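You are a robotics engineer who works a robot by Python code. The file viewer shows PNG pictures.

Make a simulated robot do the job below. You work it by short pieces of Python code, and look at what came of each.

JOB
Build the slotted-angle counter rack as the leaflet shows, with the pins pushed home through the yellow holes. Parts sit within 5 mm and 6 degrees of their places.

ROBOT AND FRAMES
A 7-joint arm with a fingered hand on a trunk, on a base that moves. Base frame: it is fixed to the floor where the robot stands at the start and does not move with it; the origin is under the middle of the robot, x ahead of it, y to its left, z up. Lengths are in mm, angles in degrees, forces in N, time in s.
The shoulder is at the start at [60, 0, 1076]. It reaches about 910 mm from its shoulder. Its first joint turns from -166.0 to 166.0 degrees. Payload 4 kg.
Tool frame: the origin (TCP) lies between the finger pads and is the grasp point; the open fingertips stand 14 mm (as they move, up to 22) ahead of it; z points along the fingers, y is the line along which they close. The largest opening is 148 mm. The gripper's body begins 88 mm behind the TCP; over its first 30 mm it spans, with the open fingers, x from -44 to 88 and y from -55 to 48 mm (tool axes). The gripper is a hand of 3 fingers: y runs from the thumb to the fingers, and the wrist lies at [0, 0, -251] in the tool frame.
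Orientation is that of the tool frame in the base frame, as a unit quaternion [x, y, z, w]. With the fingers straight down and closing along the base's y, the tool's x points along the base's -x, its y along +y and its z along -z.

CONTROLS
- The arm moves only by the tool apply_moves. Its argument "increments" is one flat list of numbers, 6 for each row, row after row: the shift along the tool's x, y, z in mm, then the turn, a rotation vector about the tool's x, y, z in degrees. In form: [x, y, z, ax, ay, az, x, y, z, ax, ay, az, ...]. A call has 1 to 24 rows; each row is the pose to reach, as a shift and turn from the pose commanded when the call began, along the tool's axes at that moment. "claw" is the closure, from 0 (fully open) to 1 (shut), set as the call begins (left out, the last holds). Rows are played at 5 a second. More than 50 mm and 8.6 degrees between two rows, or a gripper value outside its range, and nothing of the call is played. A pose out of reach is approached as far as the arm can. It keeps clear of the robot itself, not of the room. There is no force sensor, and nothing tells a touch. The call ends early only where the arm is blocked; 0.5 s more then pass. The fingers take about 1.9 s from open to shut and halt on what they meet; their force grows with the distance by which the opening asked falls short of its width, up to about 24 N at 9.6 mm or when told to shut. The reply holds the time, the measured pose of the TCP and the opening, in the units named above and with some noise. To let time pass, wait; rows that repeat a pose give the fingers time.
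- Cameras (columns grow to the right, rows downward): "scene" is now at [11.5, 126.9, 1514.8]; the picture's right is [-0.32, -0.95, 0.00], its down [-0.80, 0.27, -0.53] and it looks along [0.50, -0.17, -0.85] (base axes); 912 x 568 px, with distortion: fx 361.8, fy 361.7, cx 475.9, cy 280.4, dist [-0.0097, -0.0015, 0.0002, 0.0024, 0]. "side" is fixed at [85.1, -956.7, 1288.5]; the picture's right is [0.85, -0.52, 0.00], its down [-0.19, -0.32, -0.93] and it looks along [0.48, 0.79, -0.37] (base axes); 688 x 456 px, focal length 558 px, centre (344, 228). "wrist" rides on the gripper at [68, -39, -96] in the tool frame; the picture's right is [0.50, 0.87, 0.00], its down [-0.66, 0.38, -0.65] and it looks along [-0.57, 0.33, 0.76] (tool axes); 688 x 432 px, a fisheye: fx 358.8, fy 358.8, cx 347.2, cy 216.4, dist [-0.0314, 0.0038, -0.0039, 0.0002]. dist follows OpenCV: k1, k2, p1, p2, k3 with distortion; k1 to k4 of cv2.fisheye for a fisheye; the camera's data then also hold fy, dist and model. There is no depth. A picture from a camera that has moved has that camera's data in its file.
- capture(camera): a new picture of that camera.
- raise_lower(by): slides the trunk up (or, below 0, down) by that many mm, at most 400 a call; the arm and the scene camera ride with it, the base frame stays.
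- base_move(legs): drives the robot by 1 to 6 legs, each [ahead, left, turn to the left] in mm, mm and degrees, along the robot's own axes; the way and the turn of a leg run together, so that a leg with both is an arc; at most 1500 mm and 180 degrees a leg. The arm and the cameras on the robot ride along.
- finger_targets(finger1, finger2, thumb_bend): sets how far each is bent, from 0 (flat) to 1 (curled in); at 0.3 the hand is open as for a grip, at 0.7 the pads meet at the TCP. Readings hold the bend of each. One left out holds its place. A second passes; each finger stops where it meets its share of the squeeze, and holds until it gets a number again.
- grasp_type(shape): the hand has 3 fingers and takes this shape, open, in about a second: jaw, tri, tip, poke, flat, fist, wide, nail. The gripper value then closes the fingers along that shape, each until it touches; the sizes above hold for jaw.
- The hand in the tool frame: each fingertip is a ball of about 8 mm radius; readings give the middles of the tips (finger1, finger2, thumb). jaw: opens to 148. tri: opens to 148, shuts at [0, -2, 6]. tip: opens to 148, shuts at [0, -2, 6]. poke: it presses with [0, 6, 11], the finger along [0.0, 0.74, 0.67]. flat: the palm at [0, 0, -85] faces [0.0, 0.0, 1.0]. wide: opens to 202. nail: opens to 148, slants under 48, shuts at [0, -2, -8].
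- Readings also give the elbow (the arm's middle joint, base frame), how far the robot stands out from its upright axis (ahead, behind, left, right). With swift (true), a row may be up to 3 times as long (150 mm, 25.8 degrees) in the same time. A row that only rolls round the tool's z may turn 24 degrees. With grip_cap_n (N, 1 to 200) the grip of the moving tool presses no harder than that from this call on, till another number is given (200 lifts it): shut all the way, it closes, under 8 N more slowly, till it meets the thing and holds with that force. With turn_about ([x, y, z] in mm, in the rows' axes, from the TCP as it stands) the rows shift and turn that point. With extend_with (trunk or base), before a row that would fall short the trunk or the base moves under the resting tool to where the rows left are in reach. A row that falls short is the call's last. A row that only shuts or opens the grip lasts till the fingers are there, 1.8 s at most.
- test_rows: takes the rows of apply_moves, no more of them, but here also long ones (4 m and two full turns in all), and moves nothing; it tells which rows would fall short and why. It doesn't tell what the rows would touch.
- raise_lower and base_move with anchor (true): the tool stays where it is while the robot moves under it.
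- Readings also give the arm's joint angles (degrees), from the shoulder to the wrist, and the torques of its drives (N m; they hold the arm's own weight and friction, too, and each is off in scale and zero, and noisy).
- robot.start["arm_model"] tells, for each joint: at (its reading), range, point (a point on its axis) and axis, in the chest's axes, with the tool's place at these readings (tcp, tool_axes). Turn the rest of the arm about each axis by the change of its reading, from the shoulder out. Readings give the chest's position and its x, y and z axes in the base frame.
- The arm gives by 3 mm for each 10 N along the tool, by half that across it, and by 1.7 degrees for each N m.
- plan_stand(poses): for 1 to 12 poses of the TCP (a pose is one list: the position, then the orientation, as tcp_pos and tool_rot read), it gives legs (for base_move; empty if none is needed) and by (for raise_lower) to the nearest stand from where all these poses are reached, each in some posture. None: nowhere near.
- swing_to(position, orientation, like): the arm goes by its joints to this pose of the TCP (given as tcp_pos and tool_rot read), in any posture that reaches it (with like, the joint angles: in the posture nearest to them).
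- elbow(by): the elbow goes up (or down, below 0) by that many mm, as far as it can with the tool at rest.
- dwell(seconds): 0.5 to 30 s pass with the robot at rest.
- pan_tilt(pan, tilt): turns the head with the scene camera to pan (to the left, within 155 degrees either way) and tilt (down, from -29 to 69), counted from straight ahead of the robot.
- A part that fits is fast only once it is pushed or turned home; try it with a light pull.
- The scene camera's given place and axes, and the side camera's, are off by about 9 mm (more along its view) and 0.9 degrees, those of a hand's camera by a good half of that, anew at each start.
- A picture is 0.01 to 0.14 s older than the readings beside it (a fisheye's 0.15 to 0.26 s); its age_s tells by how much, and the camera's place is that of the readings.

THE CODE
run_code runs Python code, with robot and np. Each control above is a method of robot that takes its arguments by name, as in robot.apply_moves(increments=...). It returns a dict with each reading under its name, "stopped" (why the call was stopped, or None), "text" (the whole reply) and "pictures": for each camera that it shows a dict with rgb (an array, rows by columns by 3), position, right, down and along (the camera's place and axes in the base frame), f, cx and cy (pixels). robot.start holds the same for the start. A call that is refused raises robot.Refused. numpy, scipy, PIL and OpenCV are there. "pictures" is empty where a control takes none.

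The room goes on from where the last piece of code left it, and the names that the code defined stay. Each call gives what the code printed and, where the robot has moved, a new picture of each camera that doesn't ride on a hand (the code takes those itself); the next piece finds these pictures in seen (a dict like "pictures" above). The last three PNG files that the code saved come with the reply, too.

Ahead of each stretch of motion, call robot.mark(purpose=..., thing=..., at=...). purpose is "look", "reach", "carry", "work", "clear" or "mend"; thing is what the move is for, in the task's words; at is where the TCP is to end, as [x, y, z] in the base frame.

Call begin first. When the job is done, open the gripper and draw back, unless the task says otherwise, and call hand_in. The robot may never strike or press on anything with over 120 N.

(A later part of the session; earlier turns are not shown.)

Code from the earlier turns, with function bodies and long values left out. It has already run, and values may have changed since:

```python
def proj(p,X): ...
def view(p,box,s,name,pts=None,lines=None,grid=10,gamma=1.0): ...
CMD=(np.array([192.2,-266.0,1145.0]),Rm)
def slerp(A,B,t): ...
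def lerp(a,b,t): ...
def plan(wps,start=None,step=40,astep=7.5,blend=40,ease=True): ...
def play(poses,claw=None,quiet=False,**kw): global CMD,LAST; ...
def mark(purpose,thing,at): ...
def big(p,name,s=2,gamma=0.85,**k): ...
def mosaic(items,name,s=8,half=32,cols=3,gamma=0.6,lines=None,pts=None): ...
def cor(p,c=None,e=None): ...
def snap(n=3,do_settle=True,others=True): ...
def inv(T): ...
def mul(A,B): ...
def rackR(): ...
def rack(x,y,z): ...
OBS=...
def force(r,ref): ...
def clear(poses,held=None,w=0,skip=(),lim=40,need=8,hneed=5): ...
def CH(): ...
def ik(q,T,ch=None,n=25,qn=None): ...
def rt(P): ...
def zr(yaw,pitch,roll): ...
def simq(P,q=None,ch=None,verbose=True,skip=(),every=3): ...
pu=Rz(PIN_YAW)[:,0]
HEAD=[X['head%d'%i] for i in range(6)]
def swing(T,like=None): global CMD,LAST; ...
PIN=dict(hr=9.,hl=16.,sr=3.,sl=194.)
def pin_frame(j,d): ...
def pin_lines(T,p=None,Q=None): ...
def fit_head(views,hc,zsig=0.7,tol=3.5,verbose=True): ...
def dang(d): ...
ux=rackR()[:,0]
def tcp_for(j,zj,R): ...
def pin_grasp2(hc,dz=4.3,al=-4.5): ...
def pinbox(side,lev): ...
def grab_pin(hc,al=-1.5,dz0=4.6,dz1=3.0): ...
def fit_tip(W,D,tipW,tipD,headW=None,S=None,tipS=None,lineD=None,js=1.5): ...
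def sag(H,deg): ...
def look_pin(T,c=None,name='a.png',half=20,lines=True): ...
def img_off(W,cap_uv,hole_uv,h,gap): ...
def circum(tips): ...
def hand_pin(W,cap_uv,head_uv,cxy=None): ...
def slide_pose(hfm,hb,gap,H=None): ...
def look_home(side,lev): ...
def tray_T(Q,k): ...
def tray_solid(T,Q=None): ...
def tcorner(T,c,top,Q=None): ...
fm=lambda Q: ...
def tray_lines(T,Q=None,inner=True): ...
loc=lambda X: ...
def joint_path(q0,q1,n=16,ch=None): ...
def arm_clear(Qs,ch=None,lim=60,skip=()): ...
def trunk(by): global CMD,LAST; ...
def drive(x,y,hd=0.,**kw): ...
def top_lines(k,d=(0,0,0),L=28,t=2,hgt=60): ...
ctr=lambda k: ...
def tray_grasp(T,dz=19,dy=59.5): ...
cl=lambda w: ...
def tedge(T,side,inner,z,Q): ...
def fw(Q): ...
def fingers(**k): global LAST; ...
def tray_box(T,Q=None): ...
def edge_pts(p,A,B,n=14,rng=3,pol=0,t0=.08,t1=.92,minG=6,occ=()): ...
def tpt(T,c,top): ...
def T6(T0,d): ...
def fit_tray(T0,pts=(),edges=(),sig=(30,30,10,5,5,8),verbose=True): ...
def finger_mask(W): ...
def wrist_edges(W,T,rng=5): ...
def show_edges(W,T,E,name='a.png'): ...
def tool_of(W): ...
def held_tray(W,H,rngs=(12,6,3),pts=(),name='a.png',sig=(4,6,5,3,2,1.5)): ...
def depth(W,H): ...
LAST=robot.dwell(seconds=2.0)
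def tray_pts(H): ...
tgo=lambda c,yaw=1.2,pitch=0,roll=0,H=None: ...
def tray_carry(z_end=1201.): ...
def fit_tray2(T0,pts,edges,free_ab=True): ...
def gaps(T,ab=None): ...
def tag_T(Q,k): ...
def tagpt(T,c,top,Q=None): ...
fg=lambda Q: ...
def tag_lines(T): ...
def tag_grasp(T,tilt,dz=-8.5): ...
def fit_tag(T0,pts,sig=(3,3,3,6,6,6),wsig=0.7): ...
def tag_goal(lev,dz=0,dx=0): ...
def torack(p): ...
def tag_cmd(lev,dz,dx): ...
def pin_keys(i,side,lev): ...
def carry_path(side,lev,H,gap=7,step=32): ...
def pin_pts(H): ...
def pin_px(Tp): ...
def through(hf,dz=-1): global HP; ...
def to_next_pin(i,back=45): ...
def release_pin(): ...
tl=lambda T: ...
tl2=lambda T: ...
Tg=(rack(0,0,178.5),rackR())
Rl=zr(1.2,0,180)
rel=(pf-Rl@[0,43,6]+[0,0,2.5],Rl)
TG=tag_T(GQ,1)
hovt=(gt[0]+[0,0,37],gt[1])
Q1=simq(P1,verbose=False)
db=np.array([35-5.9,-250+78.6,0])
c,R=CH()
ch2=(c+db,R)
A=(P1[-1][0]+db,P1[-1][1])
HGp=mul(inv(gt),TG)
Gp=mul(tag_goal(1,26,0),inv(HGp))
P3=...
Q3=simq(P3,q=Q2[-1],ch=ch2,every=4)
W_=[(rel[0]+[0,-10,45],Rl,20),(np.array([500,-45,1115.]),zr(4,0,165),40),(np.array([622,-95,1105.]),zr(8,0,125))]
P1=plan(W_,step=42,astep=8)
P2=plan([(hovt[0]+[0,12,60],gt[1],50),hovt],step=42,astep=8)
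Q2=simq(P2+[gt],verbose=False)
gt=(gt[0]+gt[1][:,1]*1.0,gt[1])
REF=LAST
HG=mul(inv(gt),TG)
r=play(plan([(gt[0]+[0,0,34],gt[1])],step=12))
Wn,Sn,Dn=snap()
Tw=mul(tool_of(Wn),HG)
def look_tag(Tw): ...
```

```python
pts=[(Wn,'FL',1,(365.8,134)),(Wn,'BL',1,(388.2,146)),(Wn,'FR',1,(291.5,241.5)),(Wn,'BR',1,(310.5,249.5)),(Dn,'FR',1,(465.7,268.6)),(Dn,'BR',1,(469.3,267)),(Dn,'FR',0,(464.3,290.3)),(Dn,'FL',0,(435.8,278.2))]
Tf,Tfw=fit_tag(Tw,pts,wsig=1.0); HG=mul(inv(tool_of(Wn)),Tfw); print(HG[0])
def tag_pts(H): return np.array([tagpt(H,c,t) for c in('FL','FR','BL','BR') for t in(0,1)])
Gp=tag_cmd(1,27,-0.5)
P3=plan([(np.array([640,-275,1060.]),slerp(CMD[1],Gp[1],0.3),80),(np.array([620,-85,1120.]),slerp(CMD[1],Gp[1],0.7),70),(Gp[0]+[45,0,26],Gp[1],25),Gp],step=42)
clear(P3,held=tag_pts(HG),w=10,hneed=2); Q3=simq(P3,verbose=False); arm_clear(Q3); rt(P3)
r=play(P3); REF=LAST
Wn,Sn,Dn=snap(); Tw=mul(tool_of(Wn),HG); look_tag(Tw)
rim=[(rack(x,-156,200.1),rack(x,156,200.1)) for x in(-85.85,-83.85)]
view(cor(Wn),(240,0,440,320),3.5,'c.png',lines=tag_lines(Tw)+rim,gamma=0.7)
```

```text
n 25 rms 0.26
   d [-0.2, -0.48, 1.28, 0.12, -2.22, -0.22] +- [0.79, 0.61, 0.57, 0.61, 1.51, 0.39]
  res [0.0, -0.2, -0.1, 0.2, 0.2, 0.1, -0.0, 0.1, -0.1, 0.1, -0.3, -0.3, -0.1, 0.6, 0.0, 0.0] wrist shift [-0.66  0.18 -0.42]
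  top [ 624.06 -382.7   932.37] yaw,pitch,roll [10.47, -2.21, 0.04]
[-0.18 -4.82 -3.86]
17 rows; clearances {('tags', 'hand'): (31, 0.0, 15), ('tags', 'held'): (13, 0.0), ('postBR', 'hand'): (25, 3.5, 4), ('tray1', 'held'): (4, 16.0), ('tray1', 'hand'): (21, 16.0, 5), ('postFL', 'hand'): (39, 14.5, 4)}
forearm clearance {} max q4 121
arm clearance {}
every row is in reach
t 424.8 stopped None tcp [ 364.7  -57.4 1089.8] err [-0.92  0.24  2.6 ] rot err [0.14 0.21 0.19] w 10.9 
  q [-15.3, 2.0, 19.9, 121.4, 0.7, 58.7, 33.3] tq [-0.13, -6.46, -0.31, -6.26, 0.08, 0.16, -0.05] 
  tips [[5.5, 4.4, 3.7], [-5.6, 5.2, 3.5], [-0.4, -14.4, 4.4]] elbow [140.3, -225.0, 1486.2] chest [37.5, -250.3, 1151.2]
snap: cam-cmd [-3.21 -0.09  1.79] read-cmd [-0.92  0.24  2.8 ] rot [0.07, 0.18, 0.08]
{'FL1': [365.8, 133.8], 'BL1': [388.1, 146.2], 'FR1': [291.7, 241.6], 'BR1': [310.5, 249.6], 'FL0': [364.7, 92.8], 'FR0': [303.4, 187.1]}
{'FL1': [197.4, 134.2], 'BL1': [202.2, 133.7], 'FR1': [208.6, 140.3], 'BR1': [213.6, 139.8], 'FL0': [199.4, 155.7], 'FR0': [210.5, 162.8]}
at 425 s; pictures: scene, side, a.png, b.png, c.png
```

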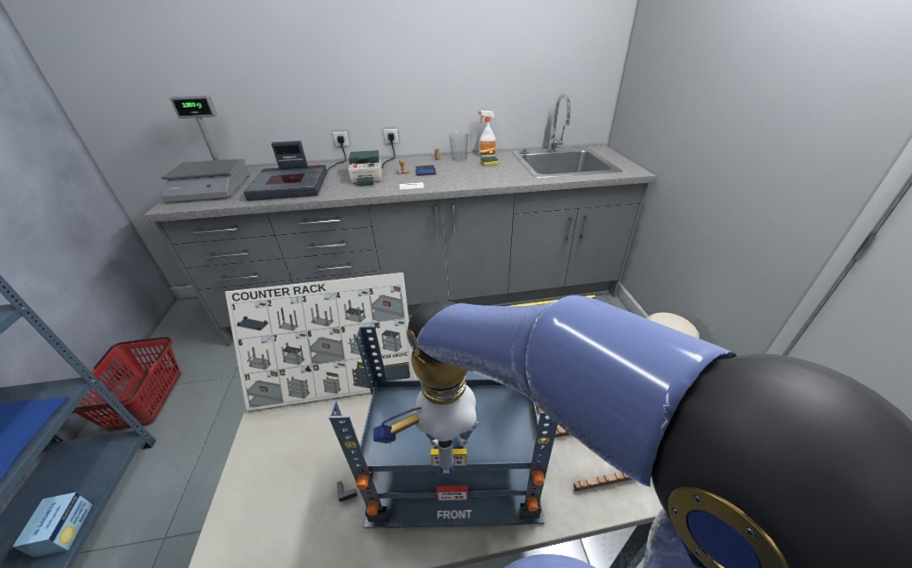

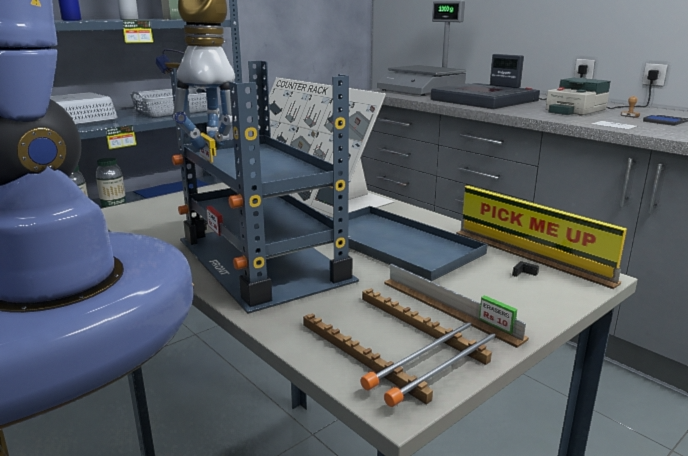

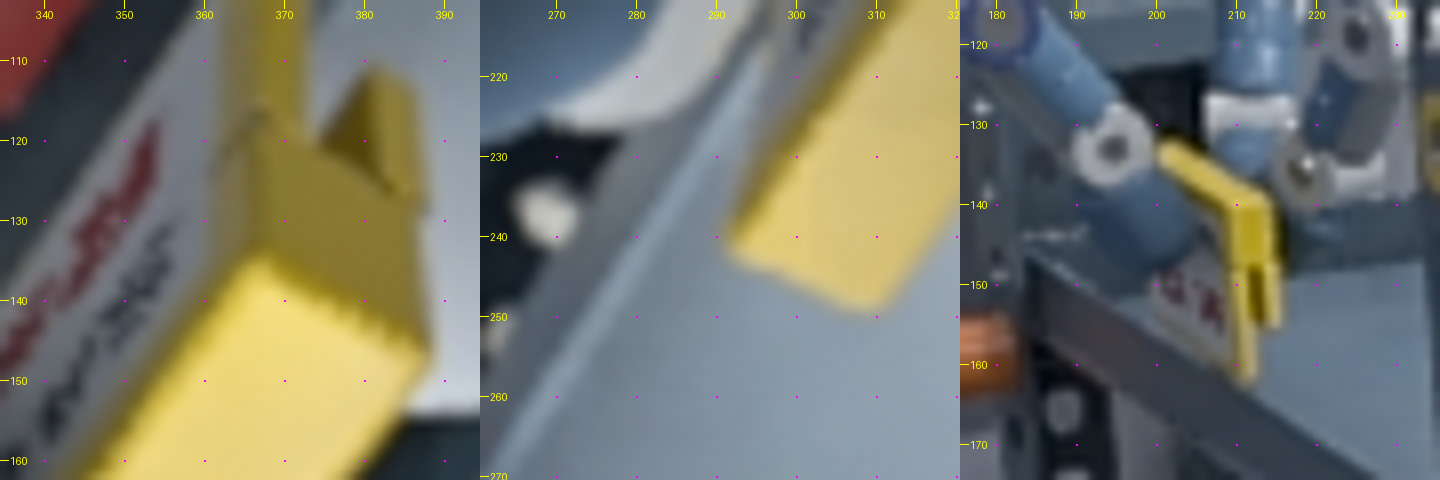

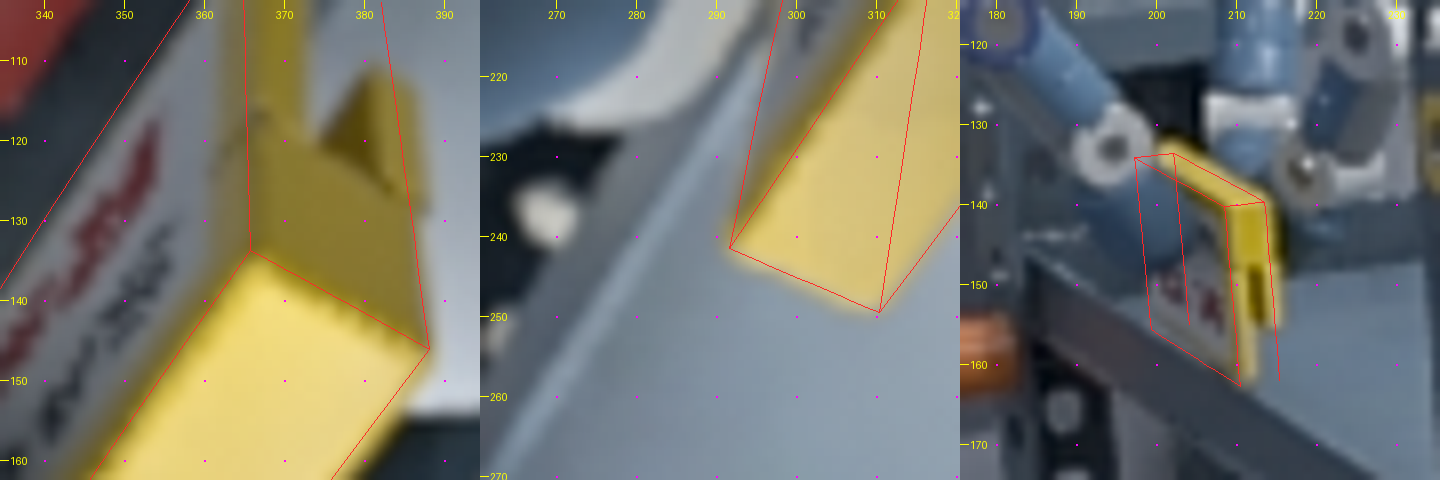

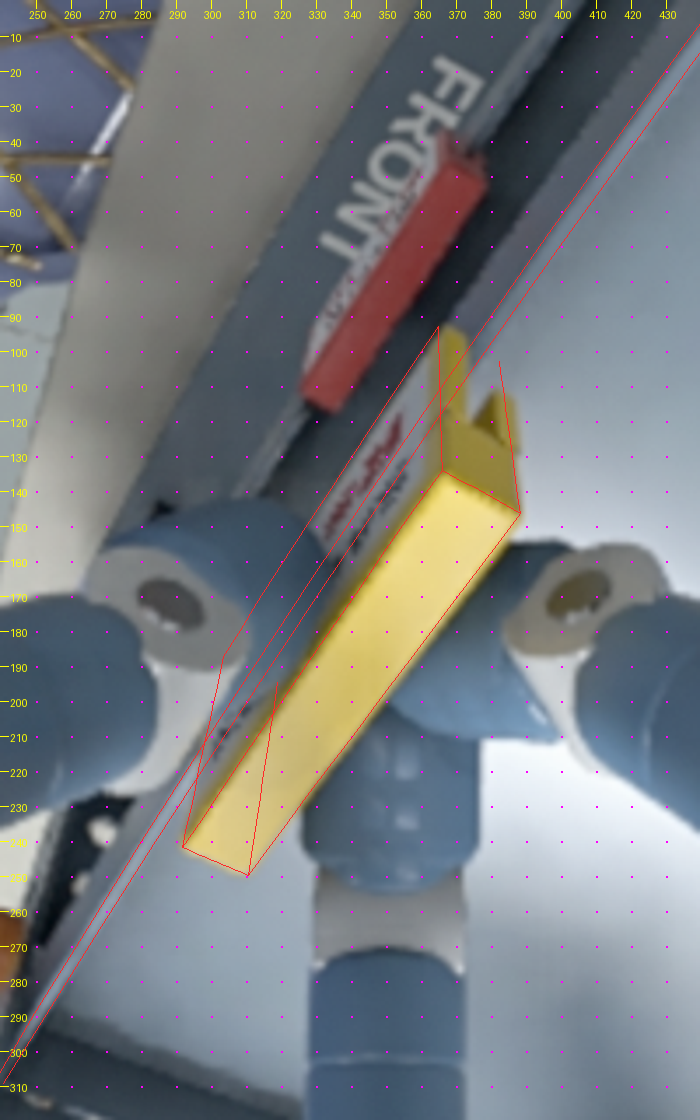

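```python
pts=[(Wn,'FL',1,(366.3,134.2)),(Wn,'BL',1,(388.6,146.4)),(Wn,'FR',1,(291.5,242)),(Wn,'BR',1,(310.5,249.8)),(Wn,'FL',0,(366.0,92.3)),(Dn,'FR',1,(209,140.1)),(Dn,'BR',1,(214,139.5)),(Dn,'FR',0,(210.4,162.3))]
Tf,Tfw=fit_tag(Tw,pts,wsig=1.0)
for nm,T in(('abs',Tf),('wrist',Tfw)): print(nm,[ (c,t,torack(tagpt(T,c,t))) for c,t in(('FL',0),('FR',0),('FL',1),('FR',1))])
def rim_x(W,lev):
    w=cor(W); z=100.1+100*lev; out=[]
    for y in list(np.linspace(45,85,6))+list(np.linspace(-70,-120,6)):
        xs=np.linspace(-89,-80,91); uv=proj(w,[rack(x,y,z) for x in xs]); from scipy.ndimage import map_coordinates
        v=map_coordinates(w['rgb'].astype(float).mean(2),[uv[:,1],uv[:,0]],order=1); out.append(v)
    return xs,np.array(out)
xs,V=rim_x(Wn,1)
for v in (V[:6].mean(0),V[6:].mean(0)): print(np.round(v[::5]).astype(int), 'peak',xs[np.argmax(v[10:70])+10])
view(cor(Wn),(350,50,420,130),10,'b.png',gamma=0.7,lines=rim)
```

```text
n 25 rms 0.26
   d [0.37, 0.21, 0.66, 0.52, -0.19, 0.01] +- [0.54, 0.91, 0.52, 0.55, 0.62, 0.38]
  res [-0.1, -0.1, 0.2, 0.3, 0.3, -0.3, 0.1, 0.1, -0.4, -0.0, -0.5, -0.1, -0.5, -0.1, 0.6, 0.2] wrist shift [-0.47  0.18  0.09]
  top [ 359.27  -57.64 1094.21] yaw,pitch,roll [1.26, -0.07, 0.57]
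abs [('FL', 0, array([-91.17,  28.3 , 207.24])), ('FR', 0, array([-91.11, -26.95, 206.69])), ('FL', 1, array([-91.22,  27.93, 244.33])), ('FR', 1, array([-91.16, -27.31, 243.79]))]
wrist [('FL', 0, array([-91.64,  28.49, 207.33])), ('FR', 0, array([-91.58, -26.76, 206.78])), ('FL', 1, array([-91.68,  28.12, 244.42])), ('FR', 1, array([-91.63, -27.13, 243.87]))]
[39 41 41 40 40 50 52 64 80 86 86 82 77 76 76 77 78 79 81] peak -84.3
[ 64  64  64  65  69  81  98 114 122 118 108  99  95  95  96  97  98 100 102] peak -85.0
at 425 s; pictures: b.png
```

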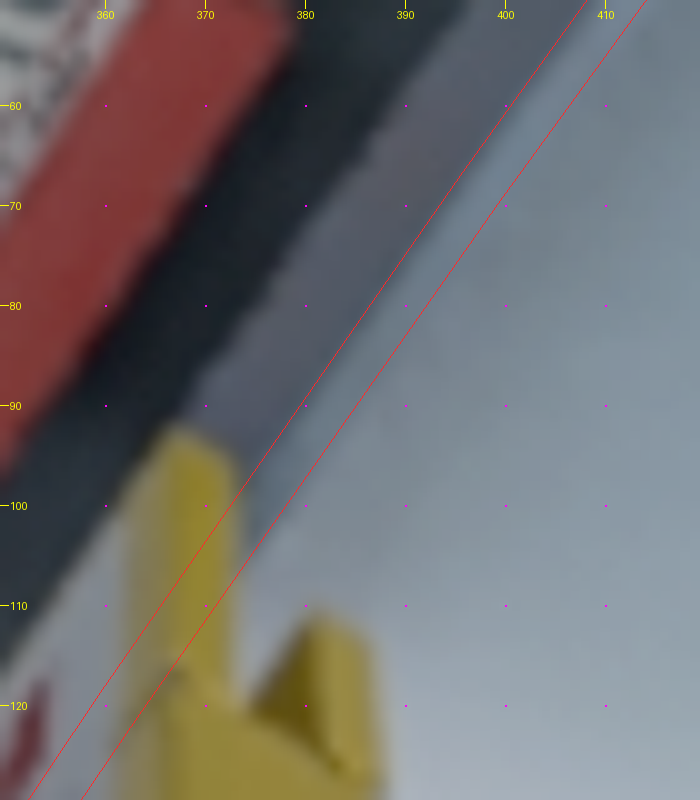

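```python
HG=mul(inv(CMD),Tfw); mark('work','yellow tag',tag_cmd(1,0,0.5)[0]); REF=LAST
r=play([tag_cmd(1,24,-1.6),tag_cmd(1,19,-0.6),tag_cmd(1,15,0.5)],quiet=True); F=force(r,REF); print(np.array(r['tcp_pos'])-CMD[0],F)
assert F[2]<4.5
for dz in (9.5,3,-1,-3,-4.5):
    r=play([tag_cmd(1,dz,0.5)],quiet=True); F=force(r,REF); print(dz,np.array(r['tcp_pos'])-CMD[0],F,r['clock'])
    if F[2]>(4.5 if dz>0 else 7): break
Wn,Sn,Dn=snap(do_settle=False); Tw=tag_goal(1,0,0.2)
view(cor(Wn),(280,60,440,270),5,'a.png',lines=tag_lines(Tw)+rim,gamma=0.7)
view(cor(Dn),(185,130,245,195),14,'c.png',gamma=0.7,lines=tag_lines(Tw)[:4])
```

```text
[-1.38 -0.75  1.26] [-0.94 -0.1   0.03]
9.5 [-1.18 -0.75  1.86] [-0.83  0.02 -1.11] 426.8
3 [-0.88 -0.85  1.56] [-0.91 -0.31 -0.95] 427.5
-1 [-1.08 -0.35  2.46] [0.07 0.02 1.37] 428.2
-3 [-0.68 -0.25  4.16] [-0.98 -0.86  5.29] 428.7
-4.5 [-0.68 -0.05  5.76] [-1.98 -0.14  7.47] 429.1
snap: cam-cmd [-1.   -1.96  5.58] read-cmd [-0.68 -0.05  5.76] rot [0.18, 0.13, 0.13]
at 429 s; pictures: scene, side, a.png, c.png
```

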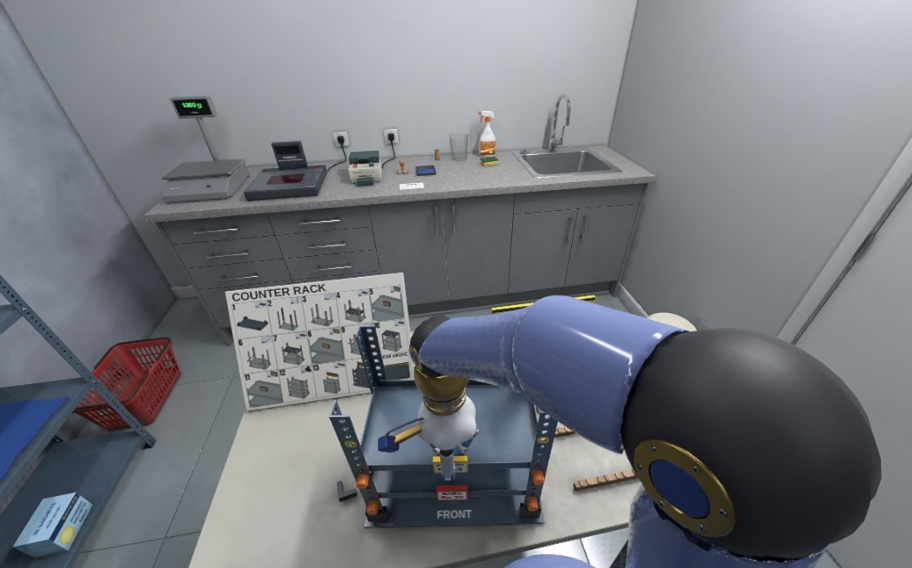

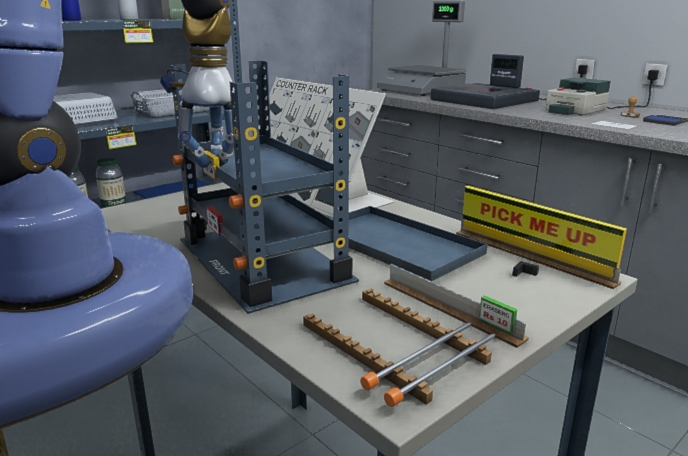

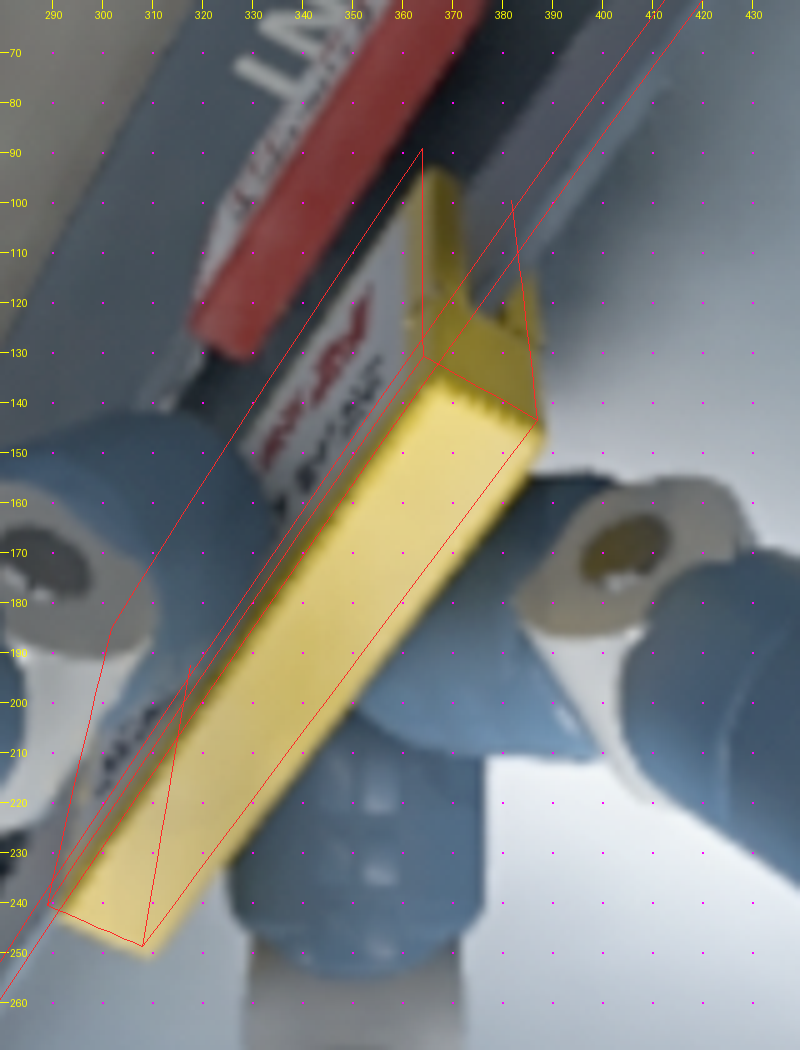

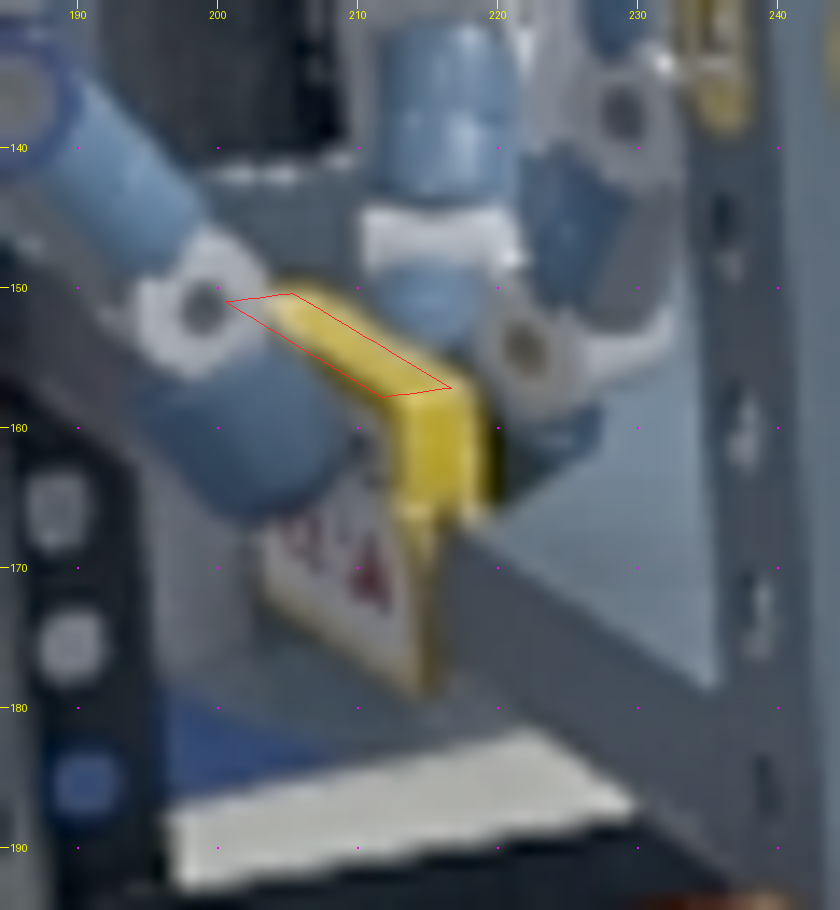

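```python
OBS['tag1']=(tag_goal(1,-18.5,0.5)[0],rackR(),np.array([4.2,27.6,18.5]))
p0,R0=tag_cmd(1,-1.5,0.5); mark('clear','yellow tag',p0+[-18,0,58])
r=play([(p0,R0)]*2,claw=cl(32),quiet=True); print(r['gripper_width'])
r=play(plan([(p0+[0,0,40],R0,10),(p0+[-18,0,58],R0)],step=30))
Wn,Sn,Dn=snap(do_settle=False); Tw=tag_goal(1,0,0.2)
view(cor(Dn),(175,130,265,240),9,'c.png',gamma=0.7,lines=tag_lines(Tw)[:4]+tag_lines(tag_goal(0,0,0.8))[:4])
view(cor(Sn),(400,430,510,530),9,'b.png',gamma=0.7,lines=tag_lines(Tw)[:4]+tag_lines(tag_goal(0,0,0.8))[:4])
for bx,by in [(-470,-300),(-460,-330),(-450,-350),(-470,-350),(-440,-320),(-480,-330)]:
    ch=(np.array([bx,by,1150.]),np.eye(3)); print(bx,by)
    for i,side in((4,-1),(5,1),(4,1),(5,-1)):
        q=np.array([15,63,-1,84,-36,-46,80.]); K=pin_keys(i,side,2); out=[]
        for a,b in zip([K[0]]+K,K):
            for t in np.linspace(0,1,6)[1:]: q,e=ik(q,lerp(a,b,t),ch)
            out.append((int(q[3]),int(q[5]),round(float(e),1)))
        print('  ',i,side,out)
```

```text
16.7
t 431.1 stopped None tcp [ 350.   -59.5 1115.5] err [-0.78 -1.35  1.86] rot err [0.14 0.07 0.18] w 31.5 
  q [-15.8, -2.0, 20.3, 120.6, 1.8, 63.5, 33.6] tq [-0.5, -5.4, -0.51, -6.57, 0.02, 0.15, 0.0] 
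  tips [[20.0, 11.6, 7.1], [-21.3, 12.1, 5.9], [0.1, -24.1, 6.5]] elbow [115.7, -232.7, 1490.5] chest [36.8, -249.7, 1150.3]
snap: cam-cmd [-1.97 -0.93  0.85] read-cmd [-0.78 -1.35  1.86] rot [0.1, 0.02, 0.07]
-470 -300
   4 -1 [(36, -37, 0.0), (144, -74, 0.0), (141, -75, 0.0), (91, -47, 0.0)]
   5 1 [(9, -34, 7.0), (2, -74, 501.9), (2, -103, 1278.7), (2, 115, 954.2)]
   4 1 [(36, -37, 0.0), (144, -74, 0.0), (104, -81, 0.0), (51, -50, 0.0)]
   5 -1 [(9, -34, 7.0), (2, -74, 501.9), (2, -62, 503.6), (2, -106, 1446.4)]
-460 -330
   4 -1 [(49, -39, 0.0), (145, -75, 0.0), (141, -77, 0.0), (92, -49, 0.0)]
   5 1 [(35, -38, 0.0), (145, -75, 0.0), (100, -83, 0.0), (44, -51, 0.0)]
   4 1 [(49, -39, 0.0), (145, -75, 0.0), (100, -82, 0.0), (44, -51, 0.0)]
   5 -1 [(35, -38, 0.0), (145, -75, 0.0), (141, -77, 0.0), (92, -49, 0.0)]
-450 -350
   4 -1 [(56, -41, 0.0), (146, -77, 0.0), (141, -78, 0.0), (93, -50, 0.0)]
   5 1 [(46, -40, 0.0), (146, -77, 0.0), (97, -83, 0.0), (41, -52, 0.0)]
   4 1 [(56, -41, 0.0), (146, -77, 0.0), (97, -82, 0.0), (41, -51, 0.0)]
   5 -1 [(46, -40, 0.0), (146, -77, 0.0), (141, -78, 0.0), (93, -51, 0.0)]
-470 -350
   4 -1 [(47, -37, 0.0), (142, -74, 0.0), (137, -75, 0.0), (88, -48, 0.0)]
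   5 1 [(34, -36, 0.0), (142, -75, 0.0), (94, -81, 0.0), (27, -46, 0.0)]
   4 1 [(47, -37, 0.0), (142, -74, 0.0), (94, -80, 0.0), (27, -46, 0.0)]
   5 -1 [(34, -36, 0.0), (142, -75, 0.0), (137, -76, 0.0), (88, -48, 0.0)]
-440 -320
   4 -1 [(56, -43, 0.0), (147, -78, 23.6), (145, -79, 0.0), (98, -52, 0.0)]
   5 1 [(45, -41, 0.0), (147, -78, 23.5), (104, -85, 0.0), (56, -56, 0.0)]
   4 1 [(56, -43, 0.0), (147, -78, 23.6), (104, -84, 0.0), (56, -55, 0.0)]
   5 -1 [(45, -41, 0.0), (147, -78, 23.5), (145, -79, 0.0), (98, -52, 0.0)]
-480 -330
   4 -1 [(37, -35, 0.0), (141, -73, 0.0), (137, -74, 0.0), (87, -46, 0.0)]
   5 1 [(12, -32, 3.9), (2, -115, 1118.0), (101, -31, 85.0), (33, 25, 0.0)]
   4 1 [(37, -35, 0.0), (141, -73, 0.0), (97, -79, 0.0), (33, -46, 0.0)]
   5 -1 [(12, -32, 3.9), (2, -115, 1118.0), (2, -115, 1246.3), (2, -60, 1734.9)]
at 431 s; pictures: scene, side, c.png, b.png
```

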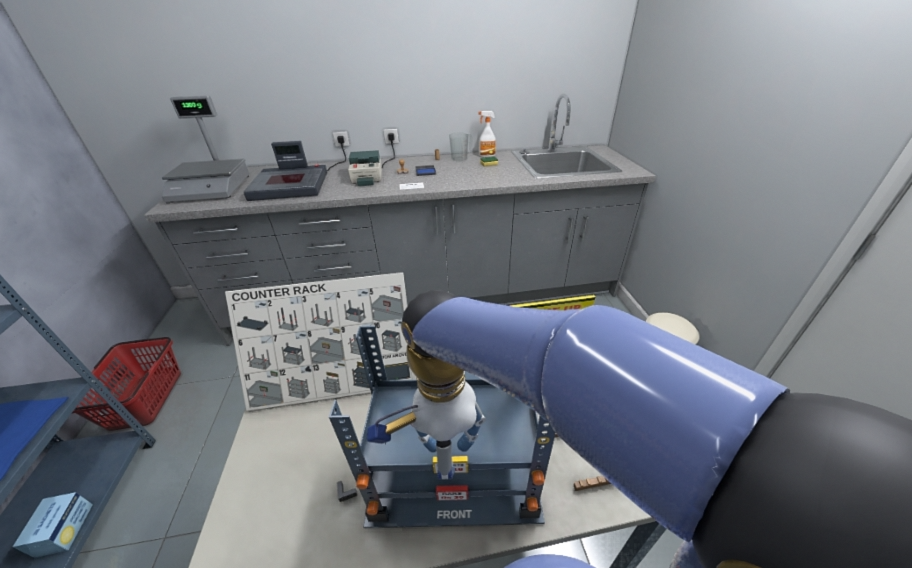

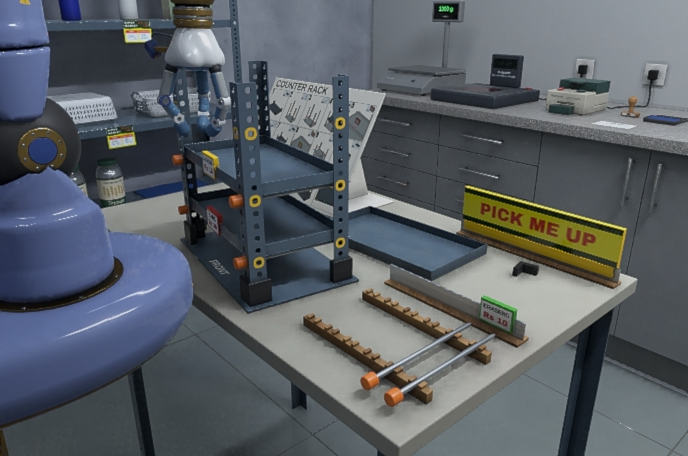

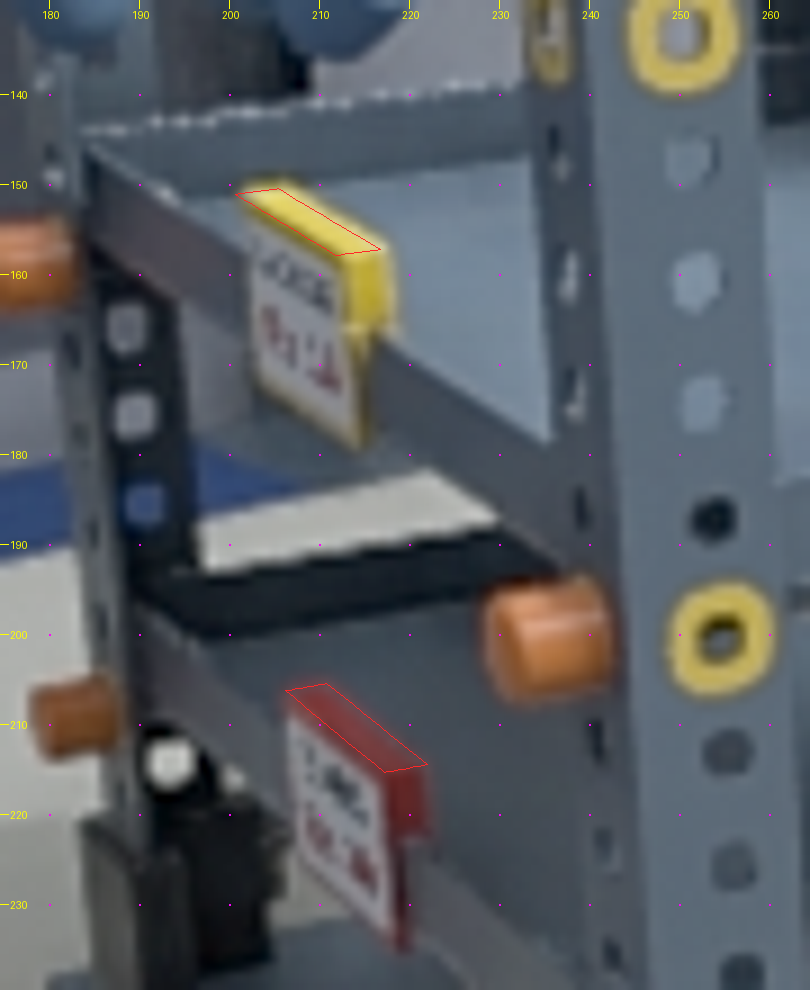

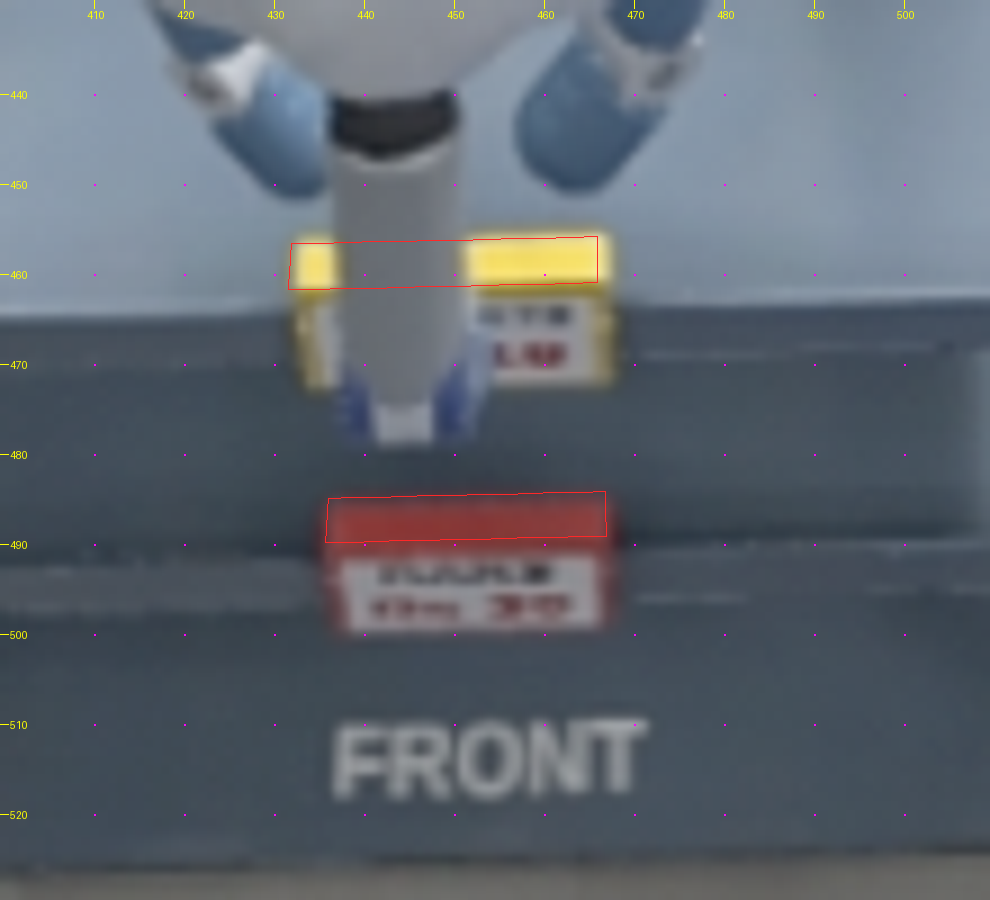

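```python
g=pin_grasp2(HEAD[4]+[1.8,0,0],4.3,-2.2); hov=(g[0]-g[1][:,2]*32,g[1])
mark('reach','pin',hov[0]); drive(-457,-345,0.)
stg=(hov[0]-hov[1][:,2]*70+[0,0,15],hov[1])
q1,e=ik([18,68,-2,80,-40,-50,80],stg); print(q1,e)
Pj,Qj=joint_path(np.array(LAST['joint angles']),q1); print([np.round(p[0]).astype(int).tolist() for p in Pj]); clear(Pj,w=32); arm_clear(Qj)
swing(stg,like=q1)
r=play(plan([hov],step=30),claw=cl(22),grip_cap_n=200)
Wn,Sn,Dn=snap()
hc=fit_head([Wn,Dn],HEAD[4]+[1.5,0,0]); print(hc-HEAD[4])
Tp=pin_frame(hc+pu*PIN['hl']/2,pu); look_pin(Tp,c=hc,half=30)
```

```text
base [  36.9 -254.7    0. ] -> [-451.2, -338.4, -0.5] None tcp [-136.8 -150.2 1115. ] chest [-451.2, -338.3, 1151.3]
[ 22.54  66.19  -3.17  87.12 -42.92 -55.75  80.8 ] 1.4164419318351012e-05
[[-137, -149, 1115], [-79, -153, 1101], [-22, -162, 1088], [33, -177, 1076], [85, -198, 1063], [133, -223, 1051], [176, -251, 1039], [215, -282, 1027], [247, -315, 1015], [273, -348, 1003], [293, -381, 990], [307, -412, 977], [314, -441, 963], [315, -467, 948], [310, -490, 933], [300, -510, 917]]
16 rows; clearances {}
arm clearance {}
t 437.0 stopped None tcp [ 300.3 -511.1  917.6] err [ 0.71 -1.09  0.57] rot err [ 0.01  0.08 -0.08] w 31.8 
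  q [23.8, 66.0, -1.2, 87.0, -43.4, -54.5, 79.8] tq [0.18, -18.61, 0.1, -4.97, 0.18, -0.96, 0.01] 
  tips [[20.0, 11.6, 7.1], [-21.3, 12.1, 5.9], [0.1, -24.1, 6.5]] elbow [-97.3, -471.0, 1252.3] chest [-451.1, -338.3, 1151.2]
t 438.5 stopped None tcp [ 365.3 -497.2  884.5] err [-0.81  0.66  0.58] rot err [ 0.01  0.08 -0.08] w 21.5 
  q [20.9, 77.5, 0.6, 66.3, -44.6, -45.6, 85.1] tq [-0.61, -20.69, 0.31, -5.41, 0.32, -0.83, -0.03] 
  tips [[15.5, 9.7, 5.8], [-17.2, 8.7, 6.0], [-0.1, -18.8, 6.0]] elbow [-77.0, -460.5, 1188.7] chest [-451.1, -338.4, 1151.2]
snap: cam-cmd [-0.92  0.72  0.93] read-cmd [-0.81  0.56  0.78] rot [-0.0, 0.03, -0.34]
n 63 rms 0.70
   c [404.27, -489.95, 869.44] +- [0.32, 0.15, 0.21]
[ 1.69  0.92 -0.34]
at 439 s; pictures: scene, side, a.png
```

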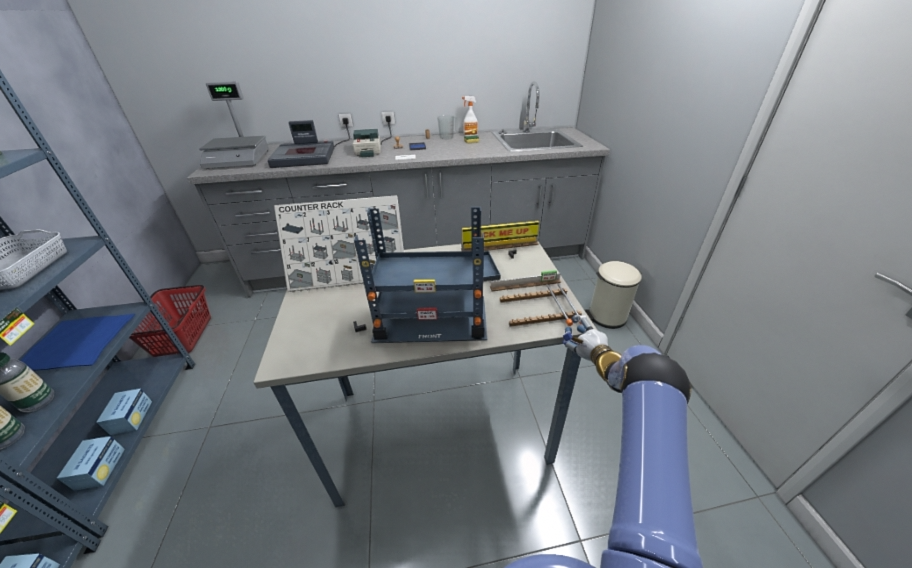

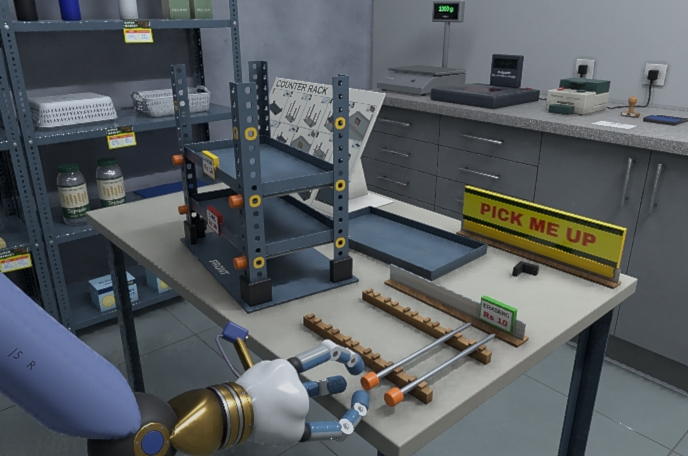

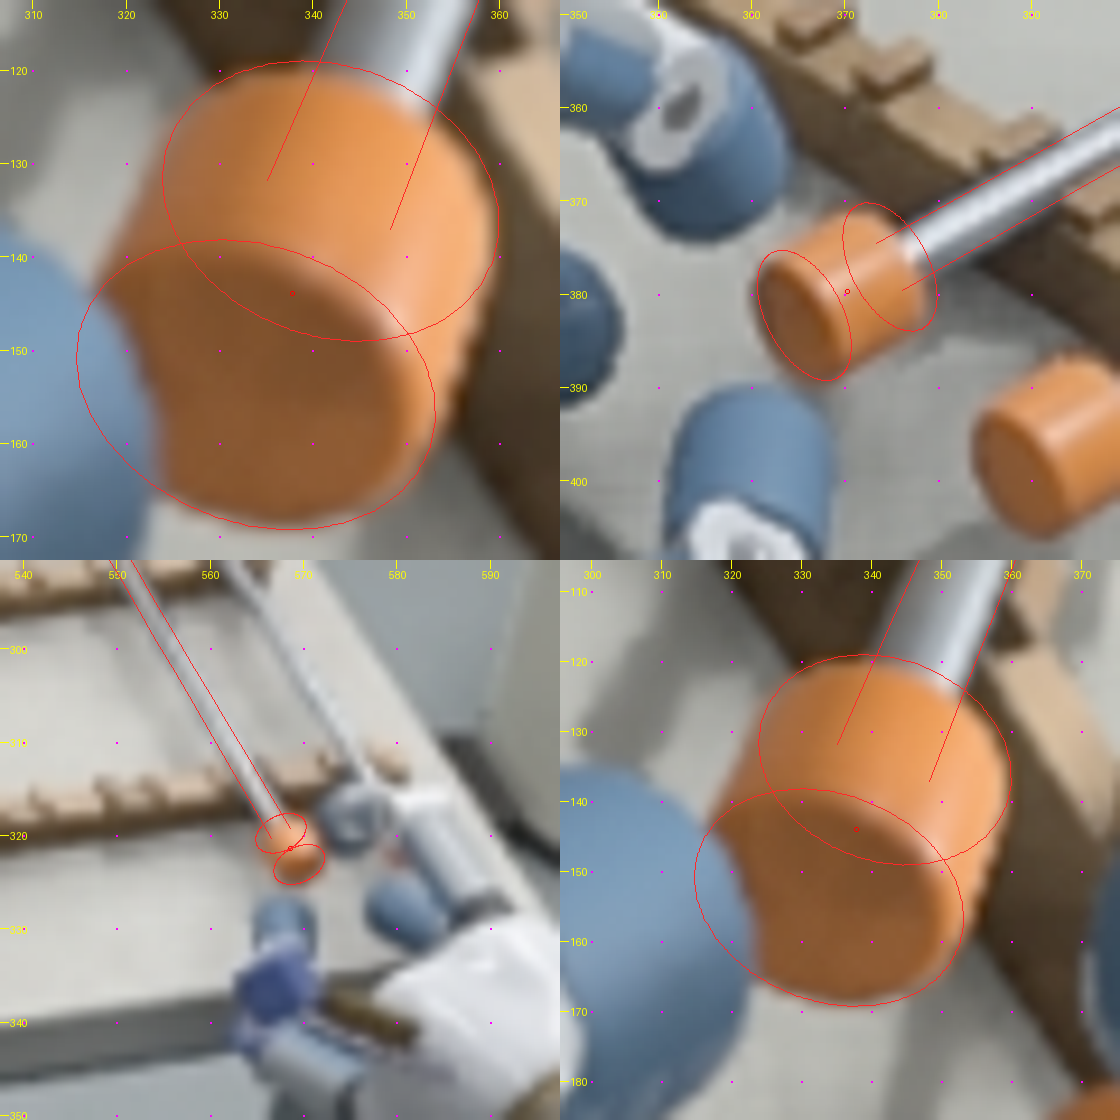

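```python
HP=grab_pin(hc,al=-2.0); hf=rack(-90,144.1,276); hb=rack(88,144.1,276)
mark('carry','pin',hf-ux*215)
r=play(plan([(CMD[0]+[0,0,38],CMD[1])],step=14))
Wn,Sn,Dn=snap(); Tp=mul(CMD,sag(HP,5)); look_pin(Tp); pin_px(Tp)
```

```text
t 441.0 stopped None tcp [ 395.4 -491.6  875.4] err [-1.2  -0.24  1.41] rot err [ 0.09  0.14 -0.2 ] w 15.3 
  q [19.4, 83.2, 1.1, 54.4, -47.6, -40.3, 90.2] tq [-0.47, -20.35, 0.22, -6.35, 0.27, -0.74, 0.02] 
  tips [[12.4, 6.9, 5.4], [-15.0, 9.7, 6.2], [0.2, -16.8, 6.1]] elbow [-74.5, -455.6, 1154.3] chest [-451.0, -338.3, 1151.2]
t 442.5 stopped None tcp [ 398.  -490.4  913.7] err [1.4  0.96 1.71] rot err [ 0.09  0.14 -0.2 ] w 0.2 
  q [19.5, 77.4, 1.3, 59.4, -48.2, -39.6, 90.9] tq [-0.34, -20.46, 0.26, -6.5, 0.26, -0.88, 0.04] 
  tips [[4.8, 2.4, 5.6], [-9.5, 5.6, 5.4], [0.2, -9.5, 7.1]] elbow [-77.3, -451.6, 1188.1] chest [-451.0, -338.4, 1151.2]
snap: cam-cmd [-0.21 -0.52  1.95] read-cmd [1.4  0.86 1.61] rot [-0.08, 0.01, -0.24]
capW [[377.94  35.16]] tipD [[472.22 310.22]] headW [[335.65 200.47]] holeW [[ 244.66 -286.2 ]] holeD [[175.82 105.2 ]]
at 443 s; pictures: scene, side, a.png
```

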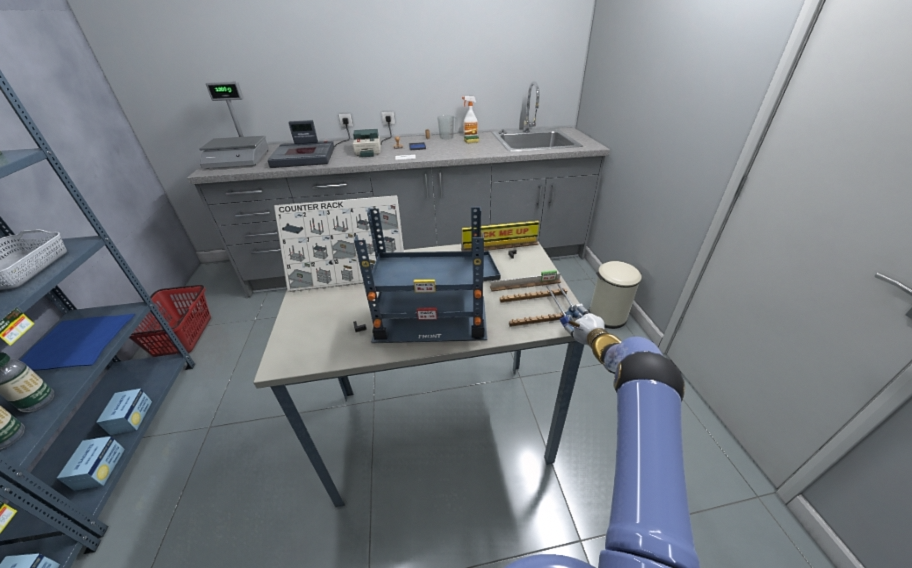

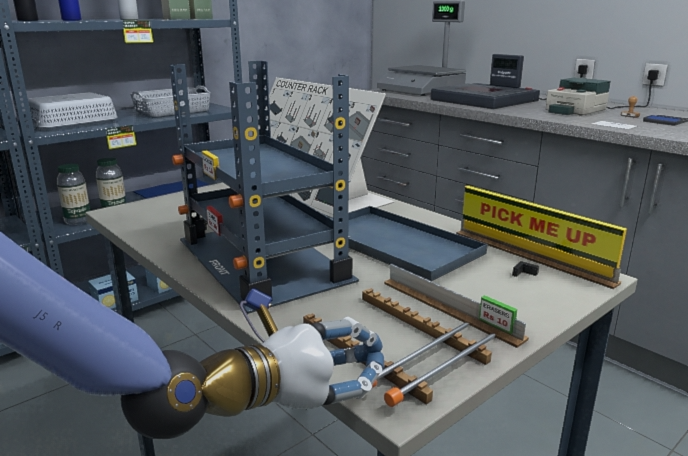

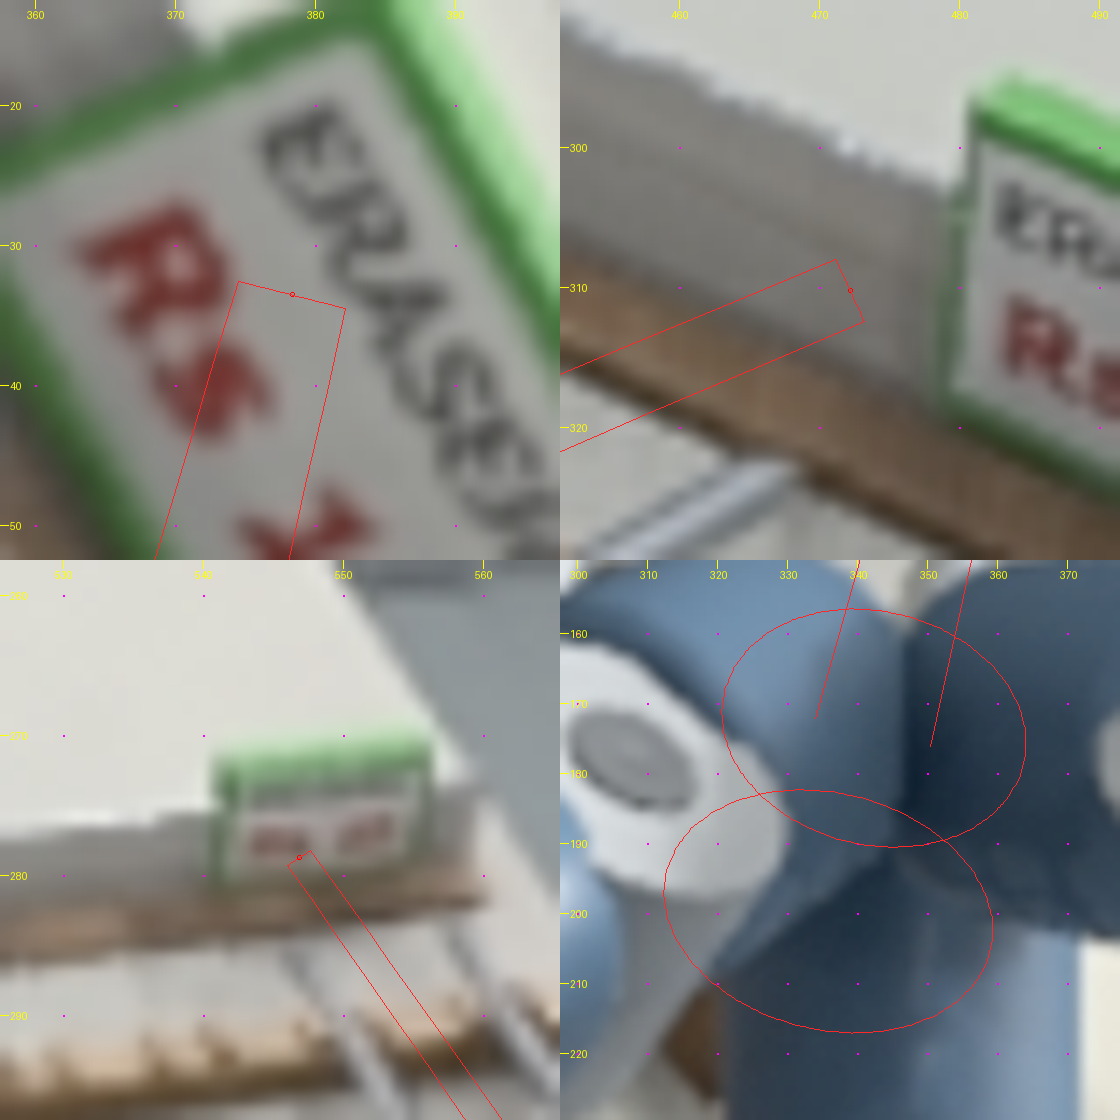

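```python
Tp=pin_frame(hc+pu*PIN['hl']/2,pu)
view(cor(Dn),(340,300,510,420),7,'a.png',gamma=0.8,lines=pin_lines(Tp,cor(Dn))); big(cor(Wn),'b.png',2,lines=pin_lines(Tp,cor(Wn)))
view(cor(Sn),(520,270,600,340),12,'c.png',gamma=0.8,lines=pin_lines(Tp,cor(Sn)))
```

```text
at 443 s; pictures: a.png, b.png, c.png
```

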